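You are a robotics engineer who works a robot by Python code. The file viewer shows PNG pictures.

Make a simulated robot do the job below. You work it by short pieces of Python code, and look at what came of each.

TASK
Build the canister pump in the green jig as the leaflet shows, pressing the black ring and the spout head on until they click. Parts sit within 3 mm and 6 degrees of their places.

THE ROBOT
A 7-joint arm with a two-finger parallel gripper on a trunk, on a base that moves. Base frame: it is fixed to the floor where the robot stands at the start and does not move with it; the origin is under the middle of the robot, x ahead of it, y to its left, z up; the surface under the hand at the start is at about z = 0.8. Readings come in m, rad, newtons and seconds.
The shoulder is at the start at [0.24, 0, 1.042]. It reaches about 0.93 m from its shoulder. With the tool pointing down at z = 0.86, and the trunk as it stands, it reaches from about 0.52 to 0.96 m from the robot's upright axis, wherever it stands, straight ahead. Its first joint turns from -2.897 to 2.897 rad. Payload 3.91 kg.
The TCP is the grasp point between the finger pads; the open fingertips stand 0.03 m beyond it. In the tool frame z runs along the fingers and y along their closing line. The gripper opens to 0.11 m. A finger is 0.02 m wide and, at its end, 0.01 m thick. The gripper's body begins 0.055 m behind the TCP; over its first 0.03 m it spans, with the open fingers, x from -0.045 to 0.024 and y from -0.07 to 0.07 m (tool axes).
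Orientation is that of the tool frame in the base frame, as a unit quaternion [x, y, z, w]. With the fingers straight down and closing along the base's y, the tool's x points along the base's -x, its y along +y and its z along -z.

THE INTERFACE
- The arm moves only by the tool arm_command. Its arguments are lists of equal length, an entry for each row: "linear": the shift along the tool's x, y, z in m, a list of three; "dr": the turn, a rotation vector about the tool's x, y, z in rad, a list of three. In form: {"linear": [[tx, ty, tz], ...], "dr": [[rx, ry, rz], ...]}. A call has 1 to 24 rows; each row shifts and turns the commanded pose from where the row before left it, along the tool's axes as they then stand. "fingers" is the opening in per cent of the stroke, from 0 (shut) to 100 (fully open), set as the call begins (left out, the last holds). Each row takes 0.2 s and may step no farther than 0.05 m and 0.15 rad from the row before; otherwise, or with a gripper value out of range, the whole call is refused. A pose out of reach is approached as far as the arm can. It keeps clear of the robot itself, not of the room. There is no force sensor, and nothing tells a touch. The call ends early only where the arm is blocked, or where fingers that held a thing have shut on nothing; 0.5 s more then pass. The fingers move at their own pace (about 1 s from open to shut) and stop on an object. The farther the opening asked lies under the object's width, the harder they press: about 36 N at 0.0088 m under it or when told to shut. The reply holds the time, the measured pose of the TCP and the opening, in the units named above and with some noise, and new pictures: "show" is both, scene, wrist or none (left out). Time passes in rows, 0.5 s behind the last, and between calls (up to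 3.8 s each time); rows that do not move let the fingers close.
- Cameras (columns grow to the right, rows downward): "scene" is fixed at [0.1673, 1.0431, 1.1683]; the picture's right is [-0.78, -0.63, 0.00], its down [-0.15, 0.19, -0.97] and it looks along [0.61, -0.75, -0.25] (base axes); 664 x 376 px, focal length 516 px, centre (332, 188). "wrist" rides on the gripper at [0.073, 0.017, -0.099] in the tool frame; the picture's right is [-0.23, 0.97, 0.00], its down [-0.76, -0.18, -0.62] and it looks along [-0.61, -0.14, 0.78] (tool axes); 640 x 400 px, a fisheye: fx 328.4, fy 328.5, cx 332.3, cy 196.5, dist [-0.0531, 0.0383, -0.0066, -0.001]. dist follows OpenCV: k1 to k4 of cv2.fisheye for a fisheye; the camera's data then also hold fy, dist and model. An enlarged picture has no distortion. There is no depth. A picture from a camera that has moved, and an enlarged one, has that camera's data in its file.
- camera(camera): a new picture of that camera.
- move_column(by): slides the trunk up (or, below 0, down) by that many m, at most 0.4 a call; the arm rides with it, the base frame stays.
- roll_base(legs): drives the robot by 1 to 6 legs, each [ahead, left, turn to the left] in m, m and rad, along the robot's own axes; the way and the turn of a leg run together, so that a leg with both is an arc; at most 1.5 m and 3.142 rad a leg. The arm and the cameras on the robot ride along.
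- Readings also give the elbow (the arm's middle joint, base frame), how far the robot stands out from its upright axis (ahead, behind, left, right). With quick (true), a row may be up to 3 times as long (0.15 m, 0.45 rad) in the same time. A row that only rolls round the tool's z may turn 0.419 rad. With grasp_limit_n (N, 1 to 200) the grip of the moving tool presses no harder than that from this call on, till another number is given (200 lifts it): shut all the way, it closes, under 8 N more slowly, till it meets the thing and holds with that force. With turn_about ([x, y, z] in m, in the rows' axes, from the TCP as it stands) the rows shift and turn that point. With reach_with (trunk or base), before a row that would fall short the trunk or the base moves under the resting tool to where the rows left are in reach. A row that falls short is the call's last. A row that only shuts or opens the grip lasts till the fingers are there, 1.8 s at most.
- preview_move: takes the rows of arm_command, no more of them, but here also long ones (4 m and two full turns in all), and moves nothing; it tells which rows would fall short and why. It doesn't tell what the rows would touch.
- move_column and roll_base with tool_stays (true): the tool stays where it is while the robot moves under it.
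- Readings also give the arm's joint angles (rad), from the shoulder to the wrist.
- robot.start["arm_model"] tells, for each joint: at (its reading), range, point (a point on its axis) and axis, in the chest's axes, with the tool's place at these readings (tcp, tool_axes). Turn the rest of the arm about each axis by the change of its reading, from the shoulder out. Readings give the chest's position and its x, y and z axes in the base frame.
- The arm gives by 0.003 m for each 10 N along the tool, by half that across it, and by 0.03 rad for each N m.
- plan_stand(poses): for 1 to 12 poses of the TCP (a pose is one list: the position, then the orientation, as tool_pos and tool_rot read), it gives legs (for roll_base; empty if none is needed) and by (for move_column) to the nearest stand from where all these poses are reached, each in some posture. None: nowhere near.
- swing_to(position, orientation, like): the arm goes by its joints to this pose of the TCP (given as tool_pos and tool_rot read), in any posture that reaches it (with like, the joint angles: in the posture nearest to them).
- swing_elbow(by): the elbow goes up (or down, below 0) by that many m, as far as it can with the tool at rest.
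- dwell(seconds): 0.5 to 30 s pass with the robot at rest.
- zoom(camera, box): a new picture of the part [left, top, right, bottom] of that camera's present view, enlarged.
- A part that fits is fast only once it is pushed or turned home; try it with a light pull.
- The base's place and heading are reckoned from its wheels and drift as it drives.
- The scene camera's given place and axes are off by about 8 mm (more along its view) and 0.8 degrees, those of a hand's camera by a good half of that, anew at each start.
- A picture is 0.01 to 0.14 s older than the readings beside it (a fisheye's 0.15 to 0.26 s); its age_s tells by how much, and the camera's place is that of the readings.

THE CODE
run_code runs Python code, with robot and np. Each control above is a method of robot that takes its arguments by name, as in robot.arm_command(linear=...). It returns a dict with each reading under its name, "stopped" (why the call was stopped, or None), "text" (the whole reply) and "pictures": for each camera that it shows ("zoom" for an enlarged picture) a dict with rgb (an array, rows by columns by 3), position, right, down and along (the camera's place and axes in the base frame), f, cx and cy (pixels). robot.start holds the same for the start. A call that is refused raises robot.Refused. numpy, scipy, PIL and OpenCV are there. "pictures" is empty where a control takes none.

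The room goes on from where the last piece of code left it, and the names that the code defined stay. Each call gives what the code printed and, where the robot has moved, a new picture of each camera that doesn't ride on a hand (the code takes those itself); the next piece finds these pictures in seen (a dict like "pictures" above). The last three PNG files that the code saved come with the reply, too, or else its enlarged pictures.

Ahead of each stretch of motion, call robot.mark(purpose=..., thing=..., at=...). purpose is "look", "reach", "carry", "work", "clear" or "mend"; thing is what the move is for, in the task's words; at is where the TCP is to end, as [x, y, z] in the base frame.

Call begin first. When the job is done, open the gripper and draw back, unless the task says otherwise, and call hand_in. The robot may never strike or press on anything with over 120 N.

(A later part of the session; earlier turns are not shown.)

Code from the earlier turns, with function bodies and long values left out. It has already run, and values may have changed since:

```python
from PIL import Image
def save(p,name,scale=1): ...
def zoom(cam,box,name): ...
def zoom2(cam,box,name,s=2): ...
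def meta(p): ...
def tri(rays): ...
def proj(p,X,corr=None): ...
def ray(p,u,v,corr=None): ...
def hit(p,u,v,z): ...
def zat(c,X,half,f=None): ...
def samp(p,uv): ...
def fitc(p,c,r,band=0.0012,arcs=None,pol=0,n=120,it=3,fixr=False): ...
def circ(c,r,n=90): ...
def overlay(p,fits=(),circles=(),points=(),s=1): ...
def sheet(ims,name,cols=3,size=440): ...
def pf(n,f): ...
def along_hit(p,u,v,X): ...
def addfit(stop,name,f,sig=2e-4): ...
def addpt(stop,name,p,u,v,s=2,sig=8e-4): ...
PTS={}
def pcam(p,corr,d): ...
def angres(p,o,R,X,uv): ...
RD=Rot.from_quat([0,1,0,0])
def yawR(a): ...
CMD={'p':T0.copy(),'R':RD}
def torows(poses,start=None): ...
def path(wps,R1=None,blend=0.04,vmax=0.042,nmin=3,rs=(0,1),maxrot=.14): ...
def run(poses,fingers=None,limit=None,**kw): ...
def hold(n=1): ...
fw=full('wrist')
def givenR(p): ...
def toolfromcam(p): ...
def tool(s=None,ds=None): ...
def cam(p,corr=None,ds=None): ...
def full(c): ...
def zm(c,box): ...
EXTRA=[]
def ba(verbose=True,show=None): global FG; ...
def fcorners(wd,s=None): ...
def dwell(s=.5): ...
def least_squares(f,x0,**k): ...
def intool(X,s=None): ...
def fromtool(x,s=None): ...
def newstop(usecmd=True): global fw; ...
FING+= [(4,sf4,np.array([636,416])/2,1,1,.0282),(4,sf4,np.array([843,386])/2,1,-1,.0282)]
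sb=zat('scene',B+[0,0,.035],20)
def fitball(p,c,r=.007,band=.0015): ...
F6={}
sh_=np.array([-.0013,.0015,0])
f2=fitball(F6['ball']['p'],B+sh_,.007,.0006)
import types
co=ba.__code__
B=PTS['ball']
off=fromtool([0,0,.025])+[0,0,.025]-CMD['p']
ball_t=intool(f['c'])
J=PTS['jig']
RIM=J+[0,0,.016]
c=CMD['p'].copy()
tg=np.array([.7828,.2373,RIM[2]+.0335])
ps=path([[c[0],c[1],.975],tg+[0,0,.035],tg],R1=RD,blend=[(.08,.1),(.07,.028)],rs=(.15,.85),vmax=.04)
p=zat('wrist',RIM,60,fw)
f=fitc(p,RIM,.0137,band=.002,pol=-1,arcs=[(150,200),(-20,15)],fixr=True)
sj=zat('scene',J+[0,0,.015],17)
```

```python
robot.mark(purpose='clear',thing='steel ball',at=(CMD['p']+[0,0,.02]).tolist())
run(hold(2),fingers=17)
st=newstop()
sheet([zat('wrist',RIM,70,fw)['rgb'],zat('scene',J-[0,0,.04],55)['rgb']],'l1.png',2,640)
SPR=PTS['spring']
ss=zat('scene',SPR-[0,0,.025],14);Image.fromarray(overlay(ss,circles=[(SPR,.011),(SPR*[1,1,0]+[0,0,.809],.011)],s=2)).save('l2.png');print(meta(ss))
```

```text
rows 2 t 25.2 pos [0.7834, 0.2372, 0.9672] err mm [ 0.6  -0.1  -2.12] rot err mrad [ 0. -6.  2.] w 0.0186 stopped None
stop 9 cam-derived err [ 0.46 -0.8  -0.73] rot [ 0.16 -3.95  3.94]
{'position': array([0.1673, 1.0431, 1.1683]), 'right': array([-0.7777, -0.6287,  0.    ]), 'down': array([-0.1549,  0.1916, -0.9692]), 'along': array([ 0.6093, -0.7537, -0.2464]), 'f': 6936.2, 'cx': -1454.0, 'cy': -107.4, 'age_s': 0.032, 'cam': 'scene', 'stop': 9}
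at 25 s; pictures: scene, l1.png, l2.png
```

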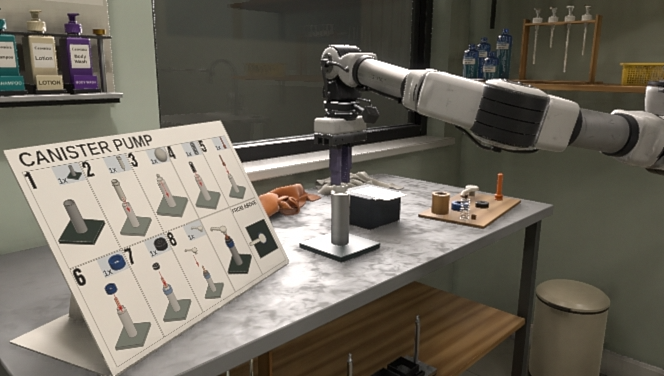

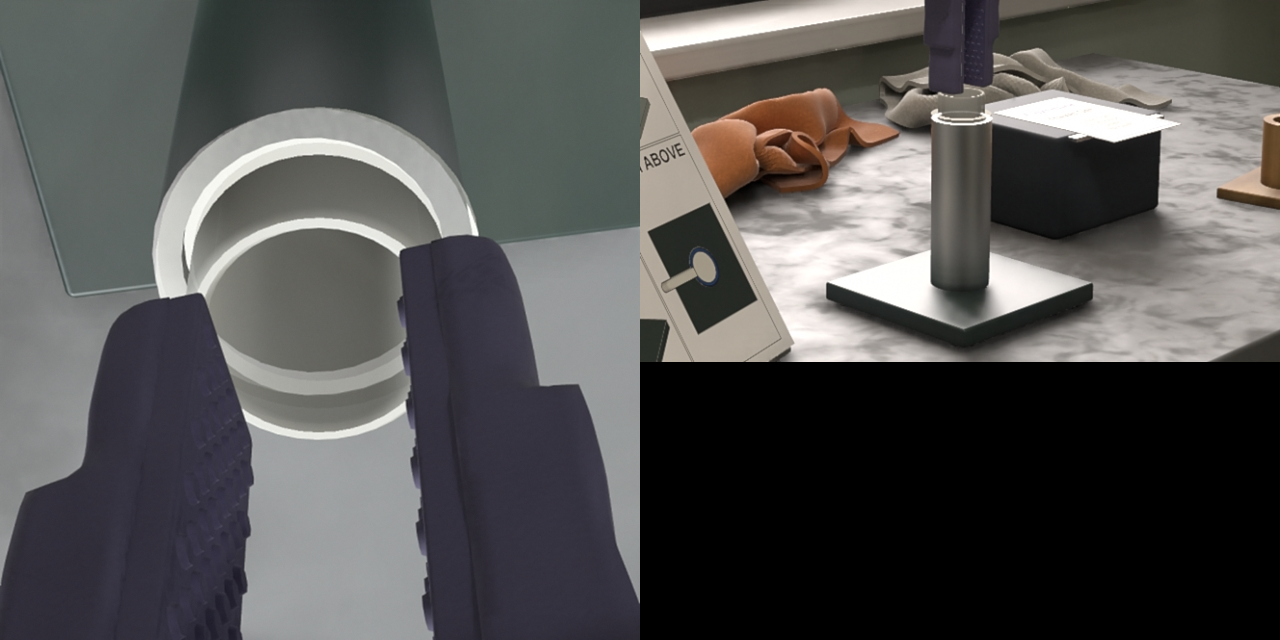

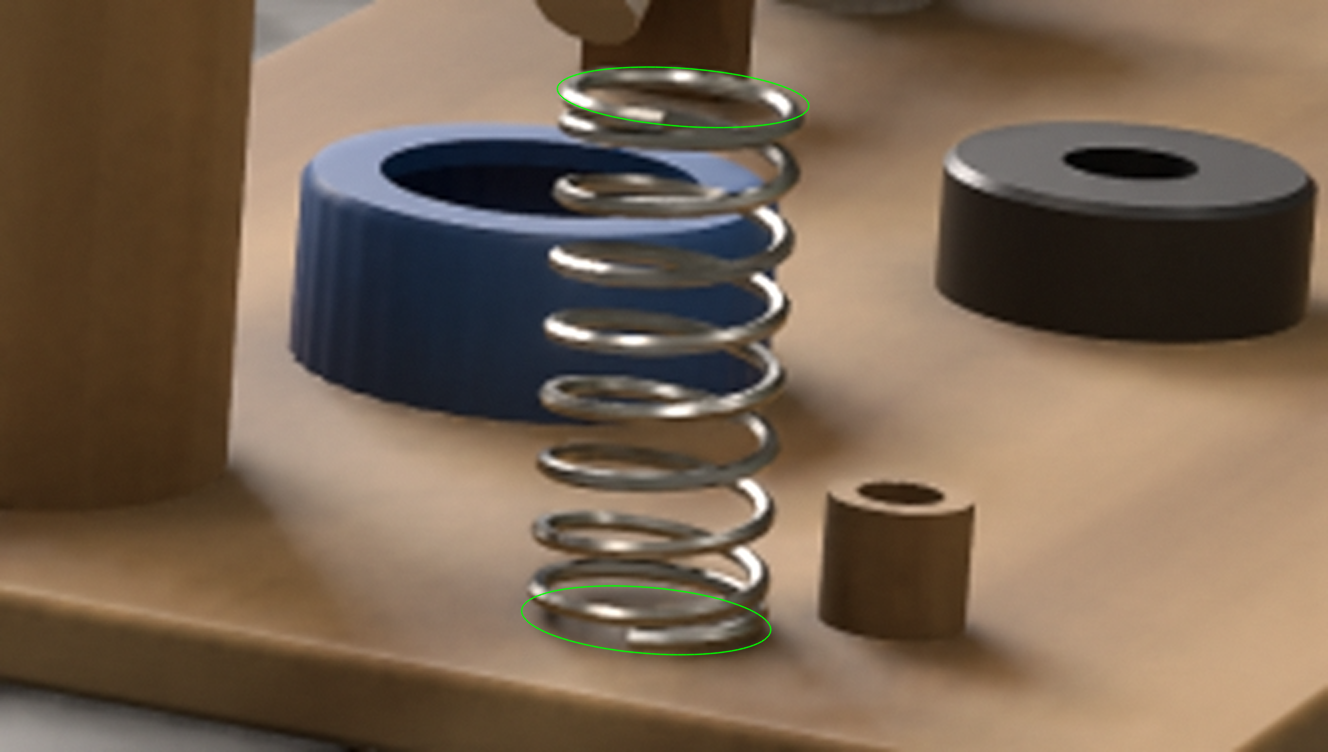

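```python
p=zat('wrist',RIM,60,fw);f9=fitc(p,RIM,.0137,band=.0015,pol=-1,arcs=[(125,240),(-45,15)]);pf('rim',f9)
c=CMD['p'].copy();tg=np.array([SPR[0],SPR[1]+.0004,.859+.045])
robot.mark(purpose='reach',thing='spring',at=[SPR[0],SPR[1],.874])
ps=path([c+[0,0,.03],tg+[0,0,.06],tg],blend=[(.024,.06),(.08,.045)])
run(ps+[ps[-1]],fingers=36)
st=newstop();save(fw,'l1.png',2)
p=zat('wrist',SPR-[0,0,.02],55,fw);Image.fromarray(overlay(p,circles=[(SPR,.0107),(SPR*[1,1,0]+[0,0,.81],.0107)],s=2)).save('l2.png')
```

```text
rim [0.783  0.2366 0.9358] D=27.56 inl 0.98 med 0.014
rows 14 t 28.2 pos [0.6681, -0.11, 0.9056] err mm [ 0.53 -0.7   1.6 ] rot err mrad [0. 0. 2.] w 0.0398 stopped None
stop 10 cam-derived err [-2.04 -1.8   1.92] rot [0.53 1.03 2.04]
at 28 s; pictures: scene, l1.png, l2.png
```

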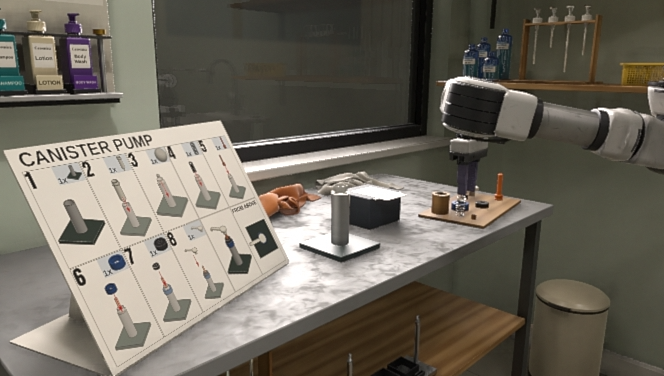

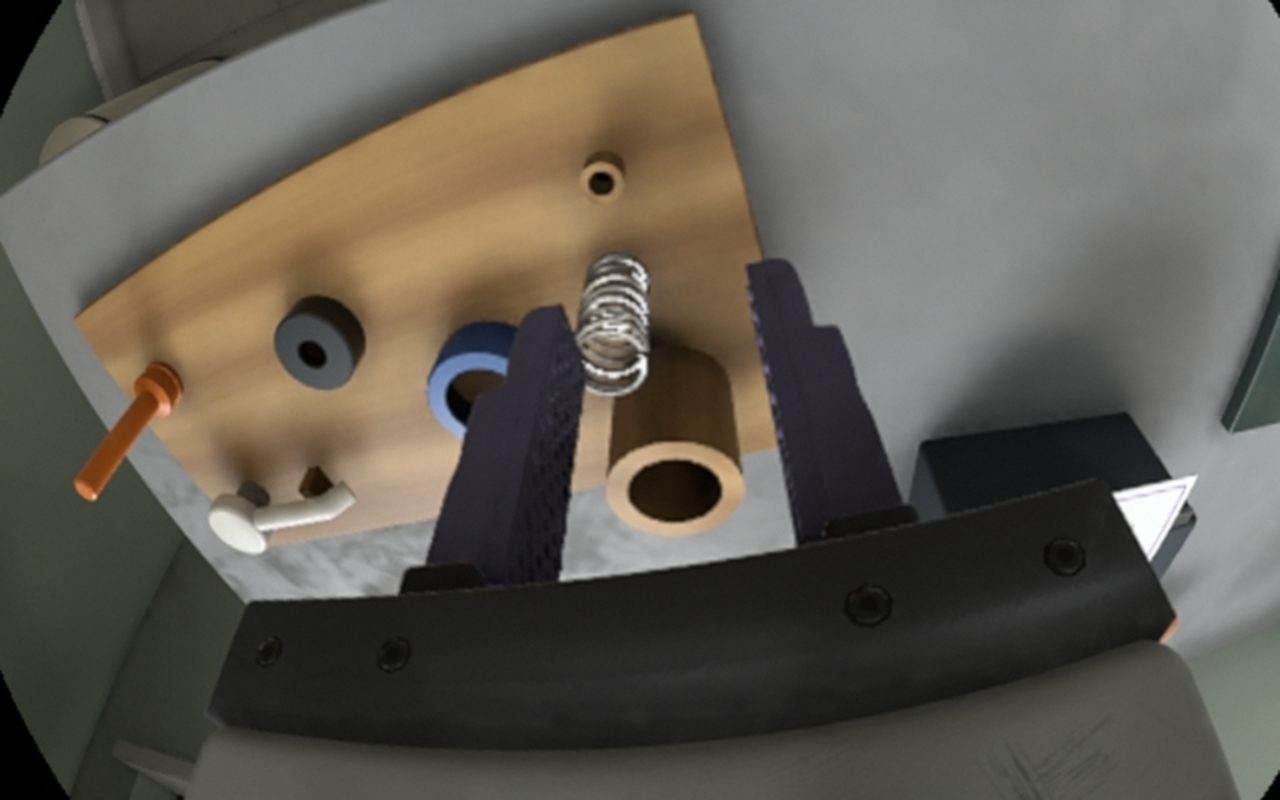

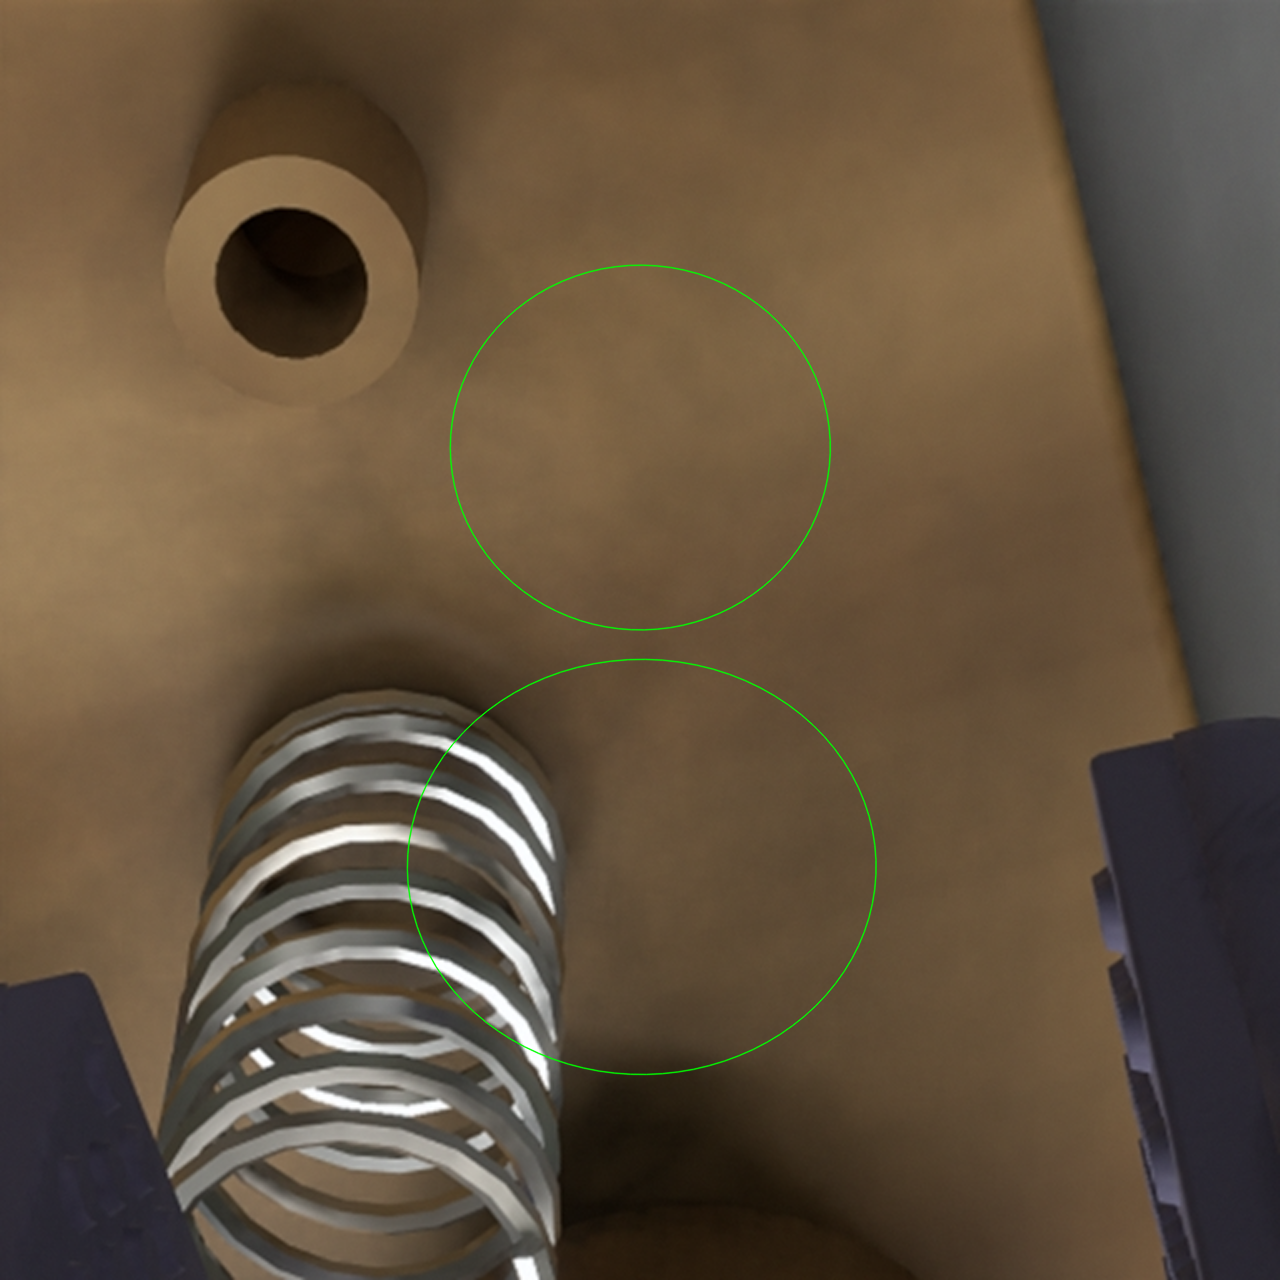

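```python
pa=zm('wrist',[265,115,345,205]);sa=zm('scene',[445,185,485,228])
dwell();st=newstop()
pb_=zm('wrist',[265,115,345,205]);sb_=zm('scene',[445,185,485,228])
sheet([pa['rgb'],pb_['rgb']],'l1.png',2,640);save(sb_,'l2.png',2)
F11={}
for k,(r,h,band) in {'black':(.0065,25,.002),'holder':(.015,35,.002),'stand':(.0039,20,.0015)}.items():
    p=zat('wrist',PTS[k],h,fw);f=fitc(p,PTS[k],r,band=band);F11[k]=f;pf(k,f);print('   d',(f['c']-PTS[k])*1e3)
```

```text
t 28.8 err mm [ 0.53 -0.6   2.  ] w 0.0398
stop 11 cam-derived err [-1.92 -1.73  2.24] rot [0.28 0.78 1.9 ]
black [ 0.6803 -0.2469  0.8227] D=13.07 inl 1.00 med 0.009
   d [-0.369  -0.0299  0.    ]
holder [ 0.7401 -0.1232  0.8592] D=30.17 inl 1.00 med 0.021
   d [-0.2531 -0.2254  0.    ]
stand [ 0.65  -0.124  0.821] D=7.85 inl 1.00 med 0.012
   d [-0.2181 -0.1399  0.    ]
at 29 s; pictures: scene, l1.png, l2.png
```

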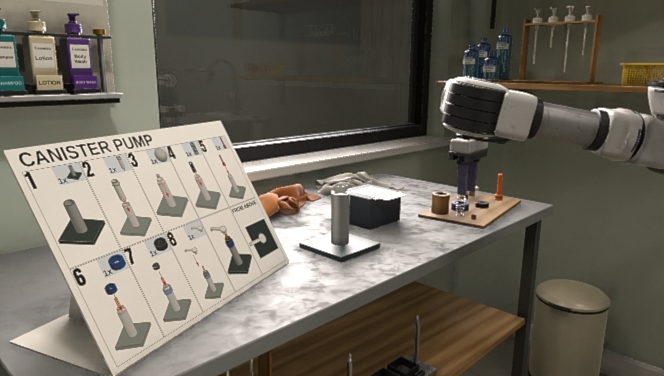

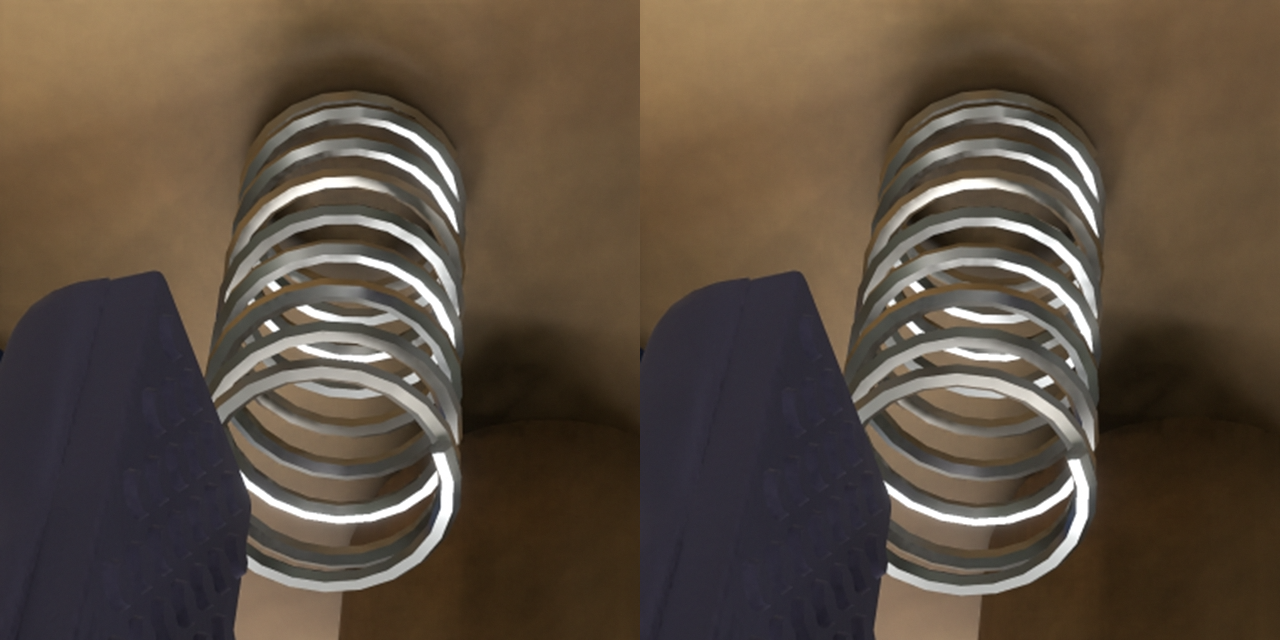

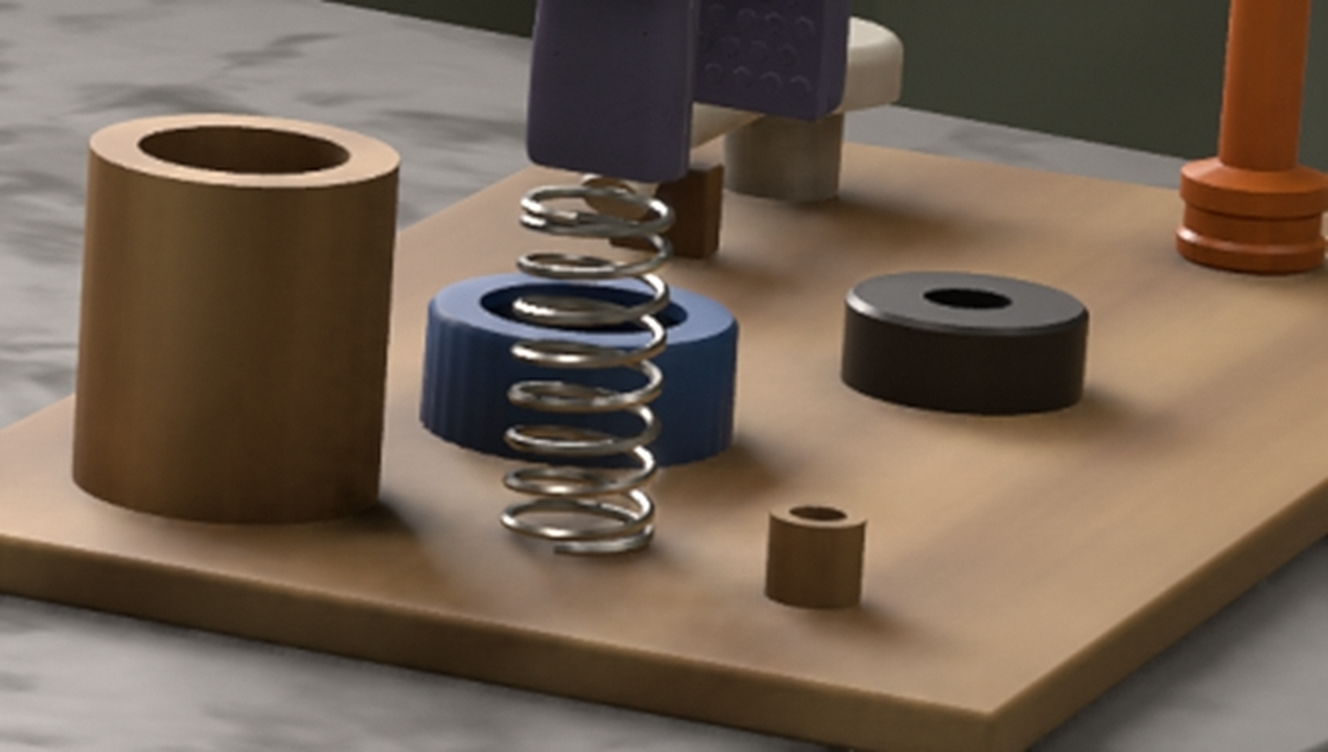

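```python
for k,f in F11.items(): addfit(11,k,f)
FING+=[(11,sb_,np.array([689,179])/2,1,1,.0397),(11,sb_,np.array([818,120])/2,1,-1,.0397)]
ba(show=['black','holder','stand','piston','jig'])
top=tri([ray(pb_,338,483),ray(sb_,597/2,205/2)]);bot=tri([ray(pb_,355,197),ray(sb_,577/2,535/2)]);print(top,bot)
ax=(top[0]+bot[0])/2
cs=[([ax[0],ax[1],z],.0107) for z in (.81,.834,.858)]
sheet([overlay(pb_,circles=cs),overlay(sb_,circles=cs)],'l1.png',2,660)
```

```text
fing 2 scene 1 -1 [-0.29 -0.1   0.06]
 fing 11 scene 1 1 [-0.04 -0.33  0.01]
 fing 11 scene 1 -1 [-0.21  0.31  0.06]
cost 16.774723031418624 [0.0097 0.001 ]
wrist [ 0.5509 -5.3734 -0.4748 -0.6989 -0.9332  5.0375] +- [0.25 0.37 0.34 2.36 1.47 1.33]
scene [ 5.5701  2.9832  1.4283 20.8106  5.0994 -8.5708] +- [2.04 2.17 2.63 1.98 1.7  1.96]
stop 0 [-0.44  0.32 -0.19  0.25  0.51  0.05] tool-cmd [-0.51 -0.11  0.01]
stop 1 [ 0.  0. -0. -0.  0.  0.] tool-cmd [-0.03 -0.52  0.22]
stop 2 [-0.4   0.51 -0.    0.91 -0.26  0.24] tool-cmd [-0.41  0.01  0.2 ]
stop 4 [ 0.01 -0.32  0.21 -1.36  0.38 -0.24] tool-cmd [-0.03 -1.05 -0.59]
stop 6 [ 0.74 -0.67 -0.04  0.72 -0.2  -0.88] tool-cmd [ 0.68 -1.14 -0.36]
stop 11 [ 0.13  0.2   0.05 -0.39 -0.14  0.6 ] tool-cmd [-0.26 -0.51  0.8 ]
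black [ 0.6807 -0.2469  0.8226] [0.52 0.49 0.53]
holder [ 0.7403 -0.123   0.8592] [0.46 0.41 0.49]
stand [ 0.6503 -0.1239  0.821 ] [0.49 0.42 0.49]
piston [ 0.6767 -0.3516  0.8832] [0.57 0.61 0.59]
jig [0.7828 0.2367 0.92  ] [0.65 0.64 0.61]
(array([ 0.6882, -0.1285,  0.8583]), [3.157718025535283e-05, 3.1577180255498556e-05]) (array([ 0.6891, -0.1303,  0.8095]), [0.0004129697899568137, 0.00041296978995651276])
at 29 s; pictures: l1.png
```

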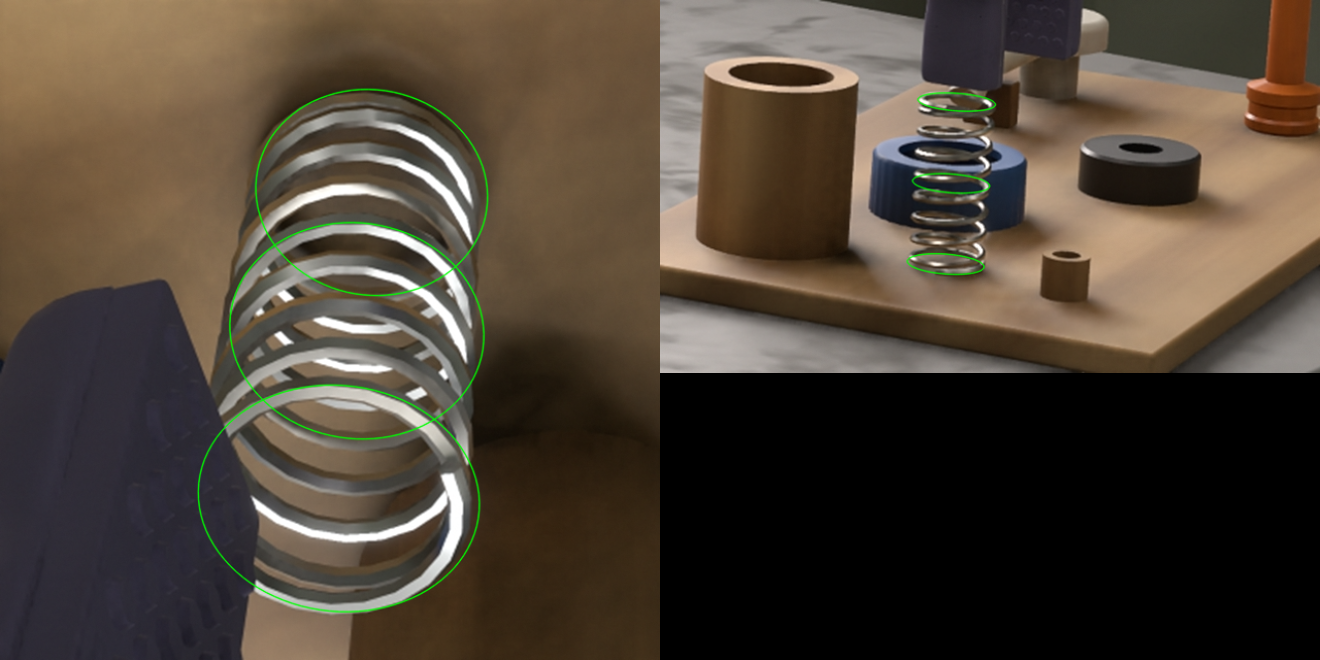

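```python
off=fromtool([0,0,.025])+[0,0,.025]-CMD['p'];off[2]=0;print(off)
S_=np.array([.6885,-.1292,.8585])
tg=np.array([S_[0],S_[1],.873])-off
robot.mark(purpose='reach',thing='spring',at=tg.tolist())
ps=path([[tg[0],tg[1],.901],tg],blend=[(.014,.01)],vmax=.013)
run(ps+[ps[-1]])
st=newstop()
cs=[([S_[0],S_[1],z],.0107) for z in (.81,.858)]
sheet([overlay(zat('wrist',S_-[0,0,.01],70,fw),circles=cs),overlay(zm('scene',[445,185,485,228]),circles=cs)],'l1.png',2,660)
```

```text
[-0.0003 -0.0005  0.    ]
rows 8 t 30.4 pos [0.6899, -0.1287, 0.8741] err mm [ 1.12 -0.02  1.1 ] rot err mrad [0. 0. 2.] w 0.0398 stopped None
stop 12 cam-derived err [-1.2  -0.4   0.02] rot [0.11 2.44 1.45]
at 30 s; pictures: scene, l1.png
```

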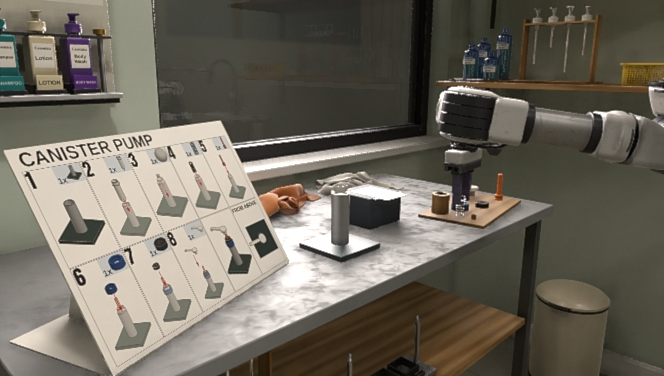

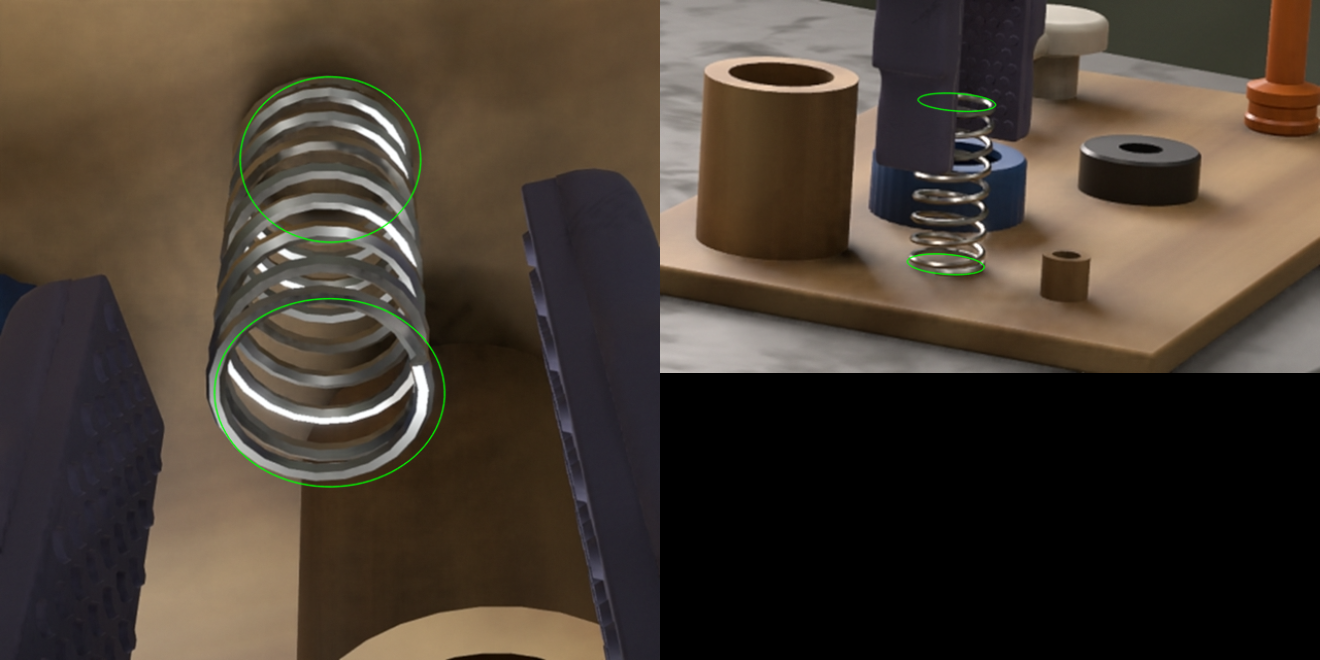

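```python
r=run(hold(1),fingers=0,limit=7.5)
st=newstop();g0=zat('wrist',S_-[0,0,.01],70,fw)
if .017<r['gripper_width']<.023:
    c=CMD['p'].copy();tg=np.array([.7828,.2373,RIM[2]+.064+.008])
    robot.mark(purpose='carry',thing='spring',at=[.7828,.2373,.969])
    ps=path([[c[0],c[1],.985],tg+[0,0,.03],tg],blend=[(.08,.1),(.07,.024)],vmax=.038)
    run(ps+[ps[-1]])
    st=newstop()
    p=zat('wrist',RIM+[0,0,.025],70,fw);sj=zat('scene',RIM+[0,0,.02],20)
    cs=[(fromtool([0,0,z]),.0107) for z in (.015,.063)]+[(RIM,.0137)]
    sheet([g0['rgb'],overlay(p,circles=cs)],'l1.png',2,660);Image.fromarray(overlay(sj,circles=cs,s=2)).save('l2.png')
```

```text
rows 1 t 32.4 pos [0.6897, -0.1288, 0.8742] err mm [ 0.92 -0.12  1.2 ] rot err mrad [0. 0. 2.] w 0.0202 stopped None
stop 13 cam-derived err [-1.29 -0.52  0.03] rot [-0.02  2.37  1.4 ]
rows 17 t 36.0 pos [0.7845, 0.2366, 1.0092] err mm [ 1.7  -0.7   1.38] rot err mrad [0. 0. 2.] w 0.0202 stopped None
stop 14 cam-derived err [0.03 1.79 0.77] rot [-1.04  0.43  4.07]
at 36 s; pictures: scene, l1.png, l2.png
```

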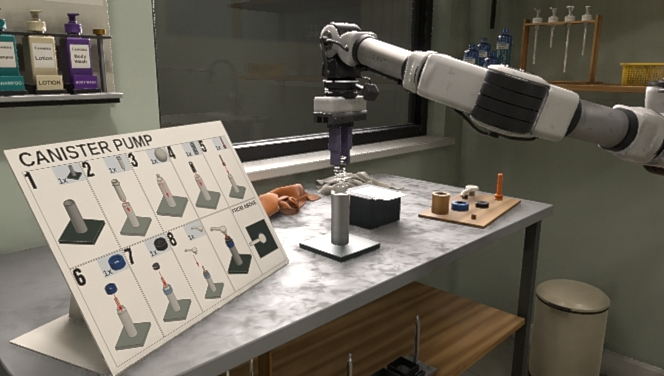

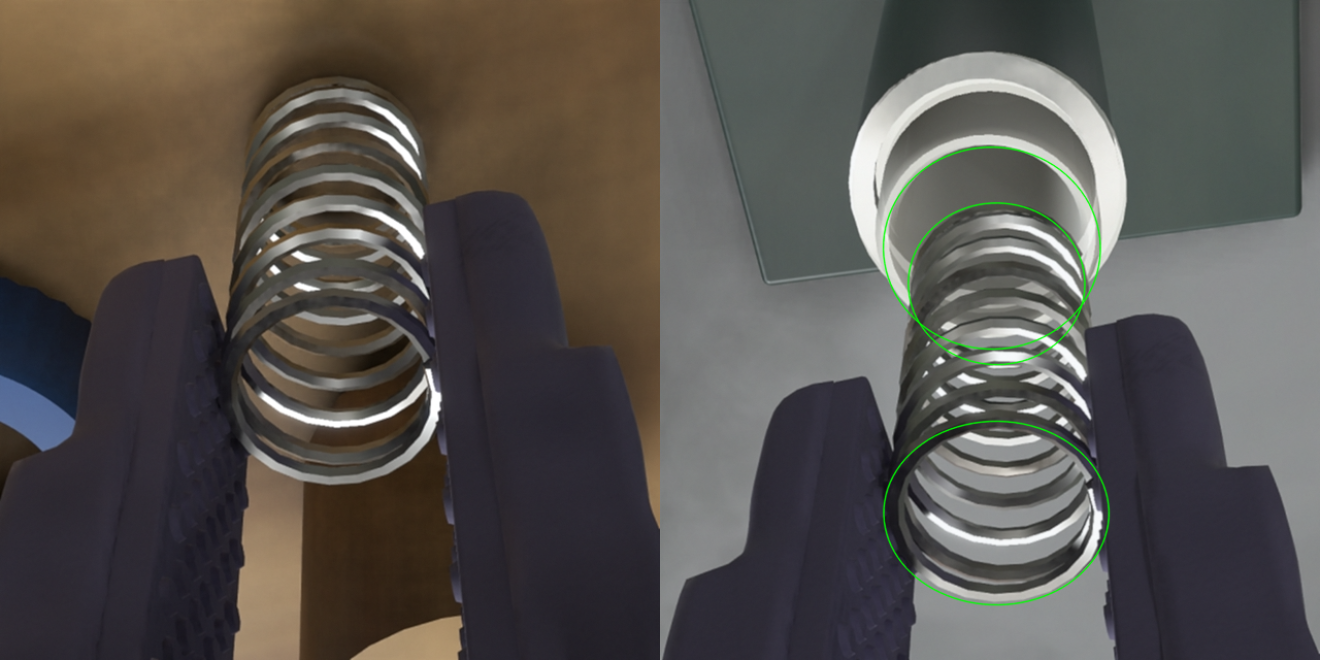

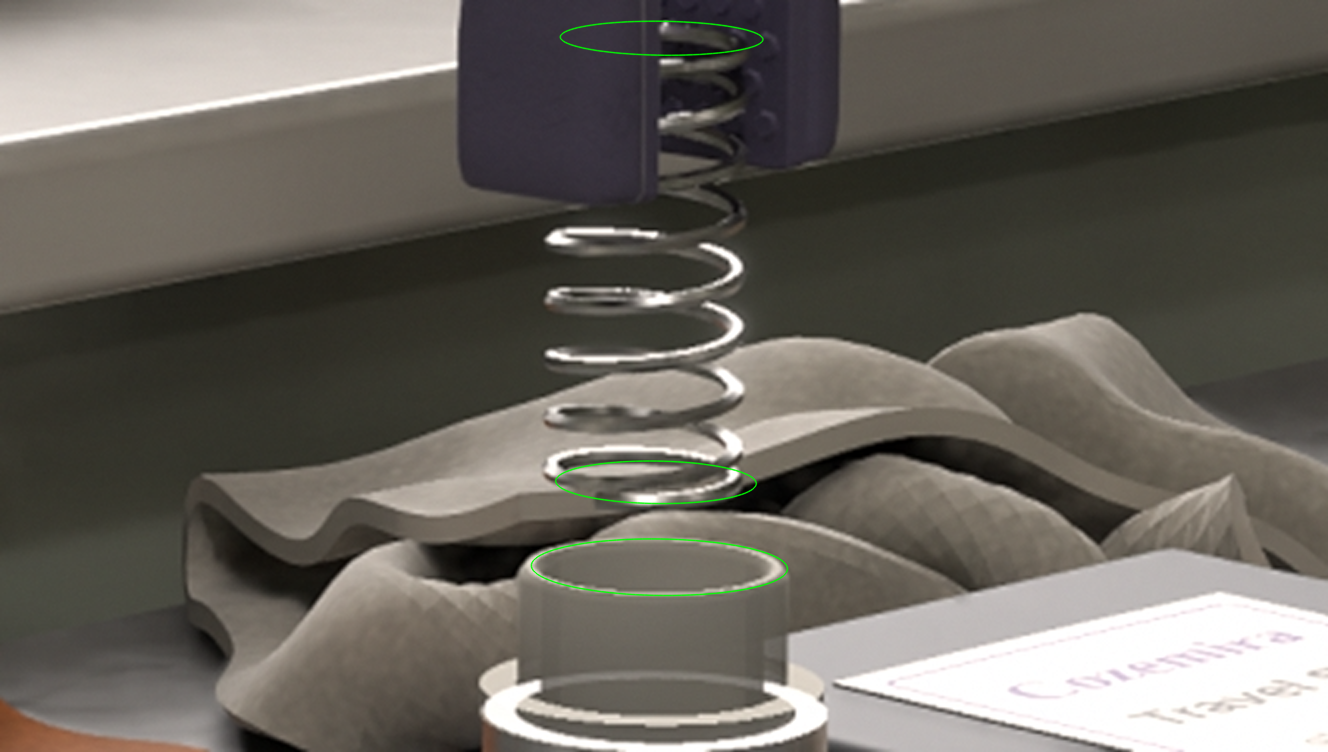

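```python
p14=zat('wrist',RIM,45,fw);f14=fitc(p14,RIM+[-.0015,0,0],.0137,band=.0008,pol=-1,arcs=[(95,245)]);pf('rim',f14)
addfit(9,'rim',f9,4e-4);addfit(14,'rim',f14,4e-4);addpt(None,'rim',sj,654.5,566,sig=1.5e-4)
FING+=[(14,sj,np.array([659,197])/2,1,1,.0202),(14,sj,np.array([788,167])/2,1,-1,.0202)]
EXTRA.append(lambda P:(P['rim'][:2]-P['jig'][:2])/4e-4)
ba(show=['rim','jig'])
RIM=PTS['rim'].copy()
sb_t=np.array([0,.0003,.063]);print('spring bottom',fromtool(sb_t),'top',fromtool([0,0,.015]),'rim',RIM)
cs=[(fromtool(x),.0106) for x in ([0,0,.015],sb_t)]+[(RIM,.0137)]
sheet([overlay(p14,[f14],circles=cs),overlay(sj,circles=cs)],'l1.png',2,660)
```

```text
rim [0.781  0.2367 0.9358] D=26.98 inl 1.00 med 0.012
 fing 11 scene 1 1 [-0.  -0.3  0. ]
 fing 11 scene 1 -1 [-0.15  0.34  0.04]
 fing 14 scene 1 -1 [-0.4  -0.04  0.01]
cost 23.53288478577917 [0.0097 0.001 ]
wrist [ 0.5819 -5.352  -0.4405 -0.7212 -0.7761  4.6201] +- [0.23 0.36 0.31 2.28 1.34 1.15]
scene [ 6.3646  3.0589  1.9906 20.7598  4.7111 -9.0472] +- [1.77 2.09 2.29 1.94 1.57 1.8 ]
stop 0 [-0.51  0.28 -0.31  0.14  0.54  0.07] tool-cmd [-0.58 -0.16 -0.11]
stop 1 [ 0.  0. -0.  0. -0. -0.] tool-cmd [-0.03 -0.52  0.22]
stop 2 [-0.52  0.52 -0.06  0.84 -0.12  0.24] tool-cmd [-0.54  0.02  0.14]
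stop 4 [-0.3  -0.43  0.04 -1.43  0.51 -0.18] tool-cmd [-0.35 -1.16 -0.76]
stop 6 [ 0.71 -0.63  0.01  0.71 -0.14 -0.84] tool-cmd [ 0.65 -1.1  -0.32]
stop 9 [-0.42  0.09 -0.27  0.    0.02 -0.  ] tool-cmd [-0.3  -0.35 -0.72]
stop 11 [ 0.01  0.15  0.05 -0.42 -0.01  0.62] tool-cmd [-0.38 -0.56  0.8 ]
stop 14 [ 1.08  0.06  0.57  0.23 -0.51  0.03] tool-cmd [1.26 0.08 0.93]
rim [0.7826 0.2367 0.9357] [0.48 0.46 0.5 ]
jig [0.7825 0.2366 0.9199] [0.48 0.46 0.5 ]
spring bottom [0.7841 0.2376 0.9457] top [0.7841 0.2374 0.9937] rim [0.7826 0.2367 0.9357]
at 36 s; pictures: l1.png
```

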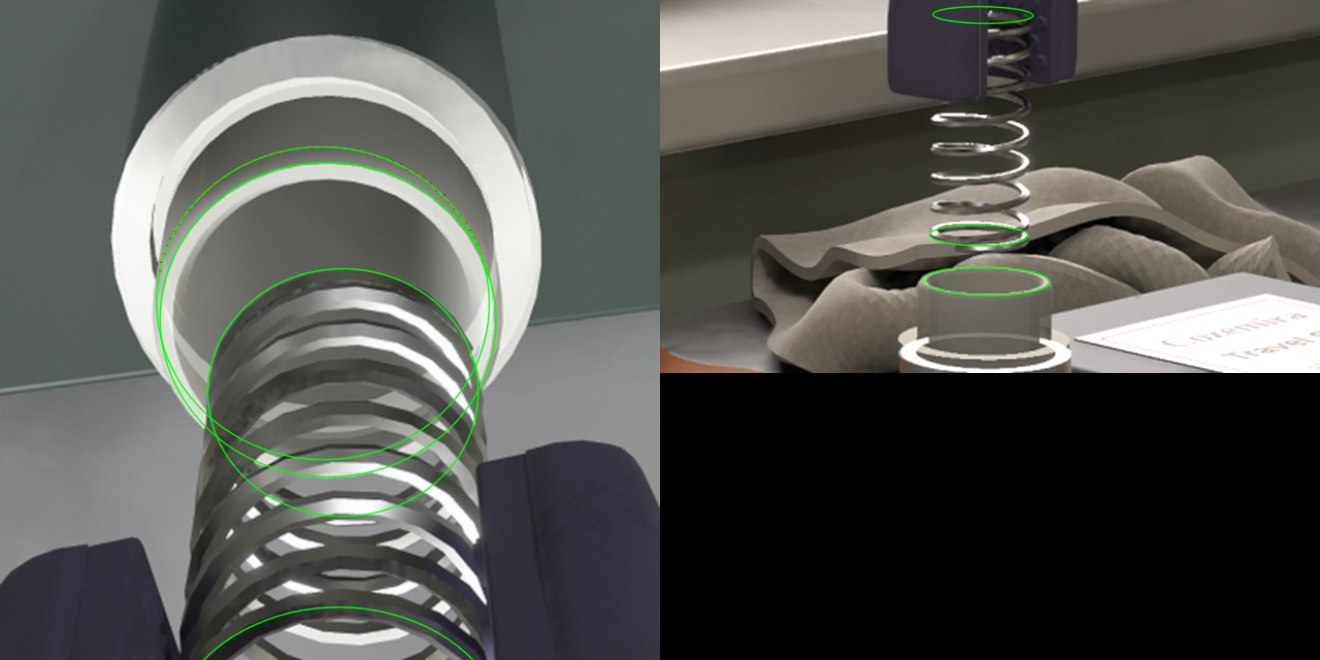

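```python
c=CMD['p'].copy();tg=c+[-.0013,-.0007,-.006]
ps=path([tg],vmax=.004,nmin=2);run(ps+[ps[-1]])
st=newstop()
p=zat('wrist',RIM,45,fw);f=fitc(p,RIM+[-.0008,0,0],.0136,band=.0012,pol=-1,arcs=[(95,245)]);pf('rim',f);print(intool(f['c']))
sj=zat('scene',RIM+[0,0,.02],20)
cs=[(fromtool(x),.0106) for x in ([0,0,.015],sb_t)]
Image.fromarray(overlay(p,[f],circles=cs)).save('l1.png');Image.fromarray(overlay(sj,circles=cs+[(RIM,.0137)],points=fcorners(.0202),s=2)).save('l2.png')
```

```text
rows 3 t 36.7 pos [0.7817, 0.2368, 1.0024] err mm [0.2  0.2  0.58] rot err mrad [0. 0. 2.] w 0.0202 stopped None
stop 15 cam-derived err [-0.88  0.7   1.91] rot [0.62 2.18 1.9 ]
rim [0.7818 0.2369 0.9357] D=27.24 inl 1.00 med 0.009
[-0.0007  0.0004  0.0666]
at 37 s; pictures: scene, l1.png, l2.png
```

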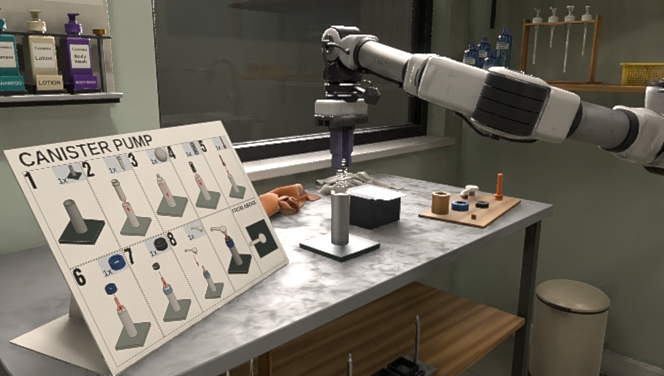

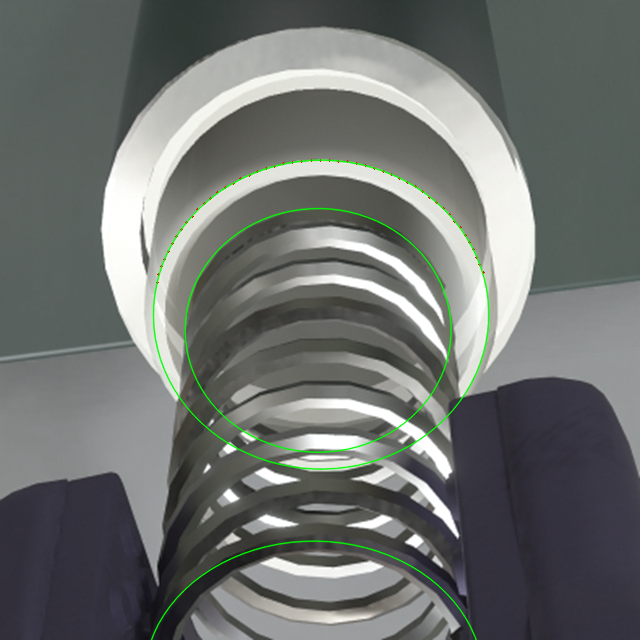

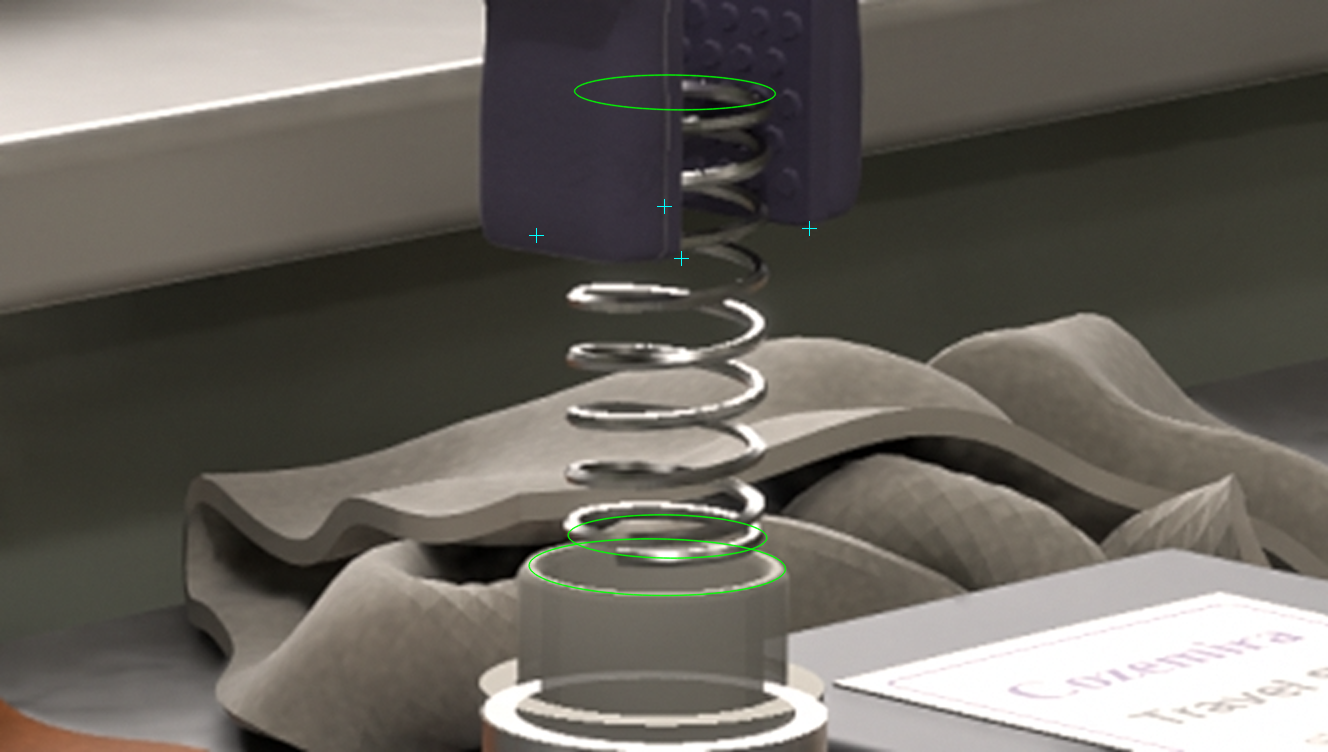

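```python
c=CMD['p'].copy();AX=np.array([.7824,.2370])
ps=[(np.array([AX[0],AX[1],z]),RD) for z in [c[2]-.002,c[2]-.006,c[2]-.013,c[2]-.022,c[2]-.030,.9672,.9672]]
run(ps)
st=newstop()
cs=[(fromtool([0,0,.015]),.0106)]
sheet([overlay(zat('wrist',RIM+[0,0,.005],60,fw),circles=cs),overlay(zat('scene',RIM+[0,0,.01],17),points=fcorners(.0202))],'l1.png',2,660)
```

```text
rows 7 t 38.3 pos [0.7824, 0.2369, 0.9678] err mm [ 0.  -0.1  0.6] rot err mrad [0. 0. 2.] w 0.0202 stopped None
stop 16 cam-derived err [-1.16 -0.43 -0.94] rot [-0.55  0.67  0.33]
at 38 s; pictures: scene, l1.png
```

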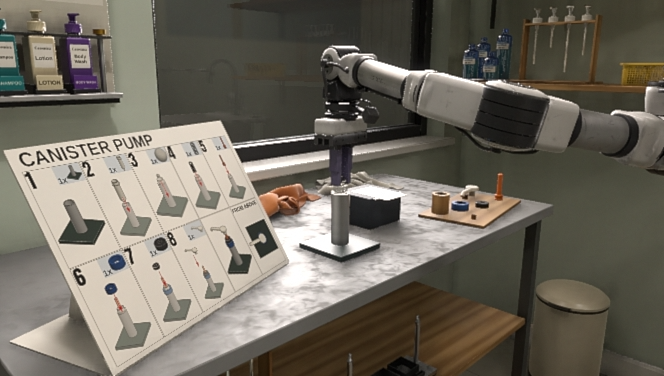

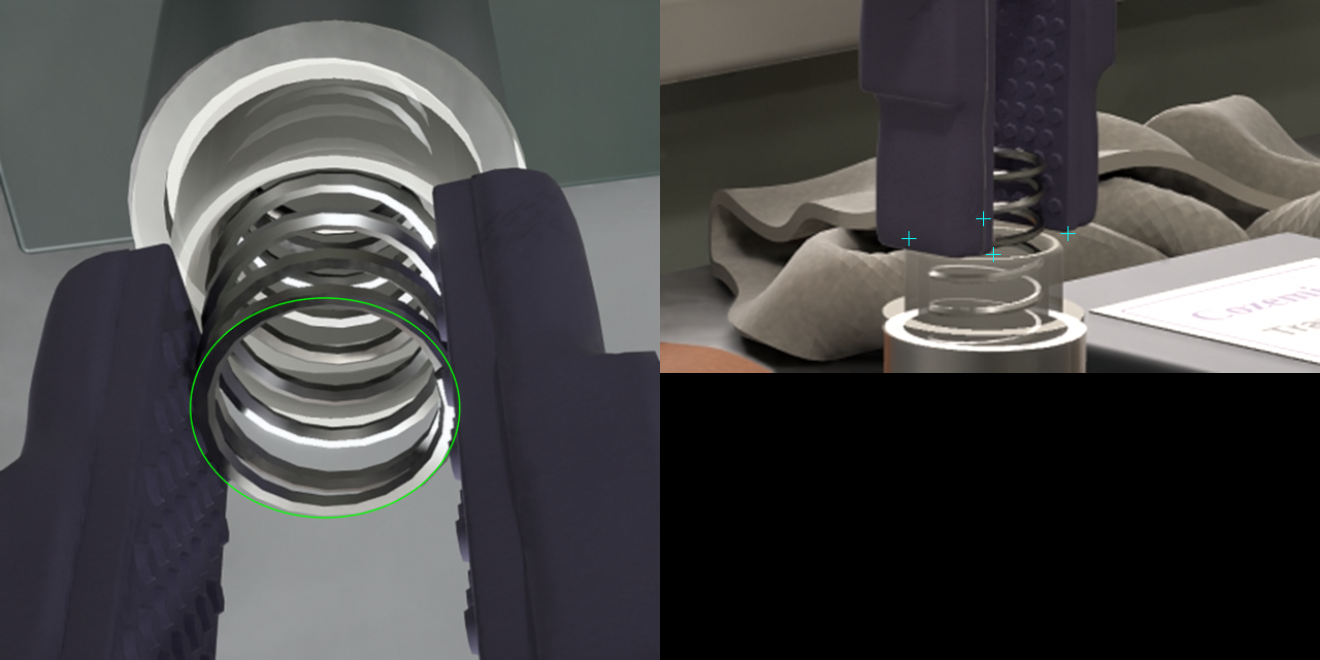

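```python
robot.mark(purpose='clear',thing='spring',at=(CMD['p']+[0,0,.025]).tolist())
run(hold(2),fingers=29)
st=newstop()
p=zat('wrist',RIM,60,fw);f17=fitc(p,RIM,.0137,band=.0012,pol=-1,arcs=[(110,250),(-55,55)]);pf('rim',f17)
PI=PTS['piston']
sheet([overlay(p,[f17]),zat('scene',RIM+[0,0,.01],17)['rgb'],overlay(zm('scene',[445,168,515,228]),circles=[(PI,.0051),(PTS['black'],.0065),(PTS['blue'],.0152)])],'l1.png',2,660)
```

```text
rows 2 t 39.2 pos [0.7824, 0.2368, 0.9678] err mm [ 0.  -0.2  0.6] rot err mrad [0. 0. 2.] w 0.0315 stopped None
stop 17 cam-derived err [-1.16 -0.52 -1.04] rot [-0.46  0.66  0.41]
rim [0.7831 0.2367 0.9357] D=27.50 inl 0.99 med 0.017
at 39 s; pictures: scene, l1.png
```

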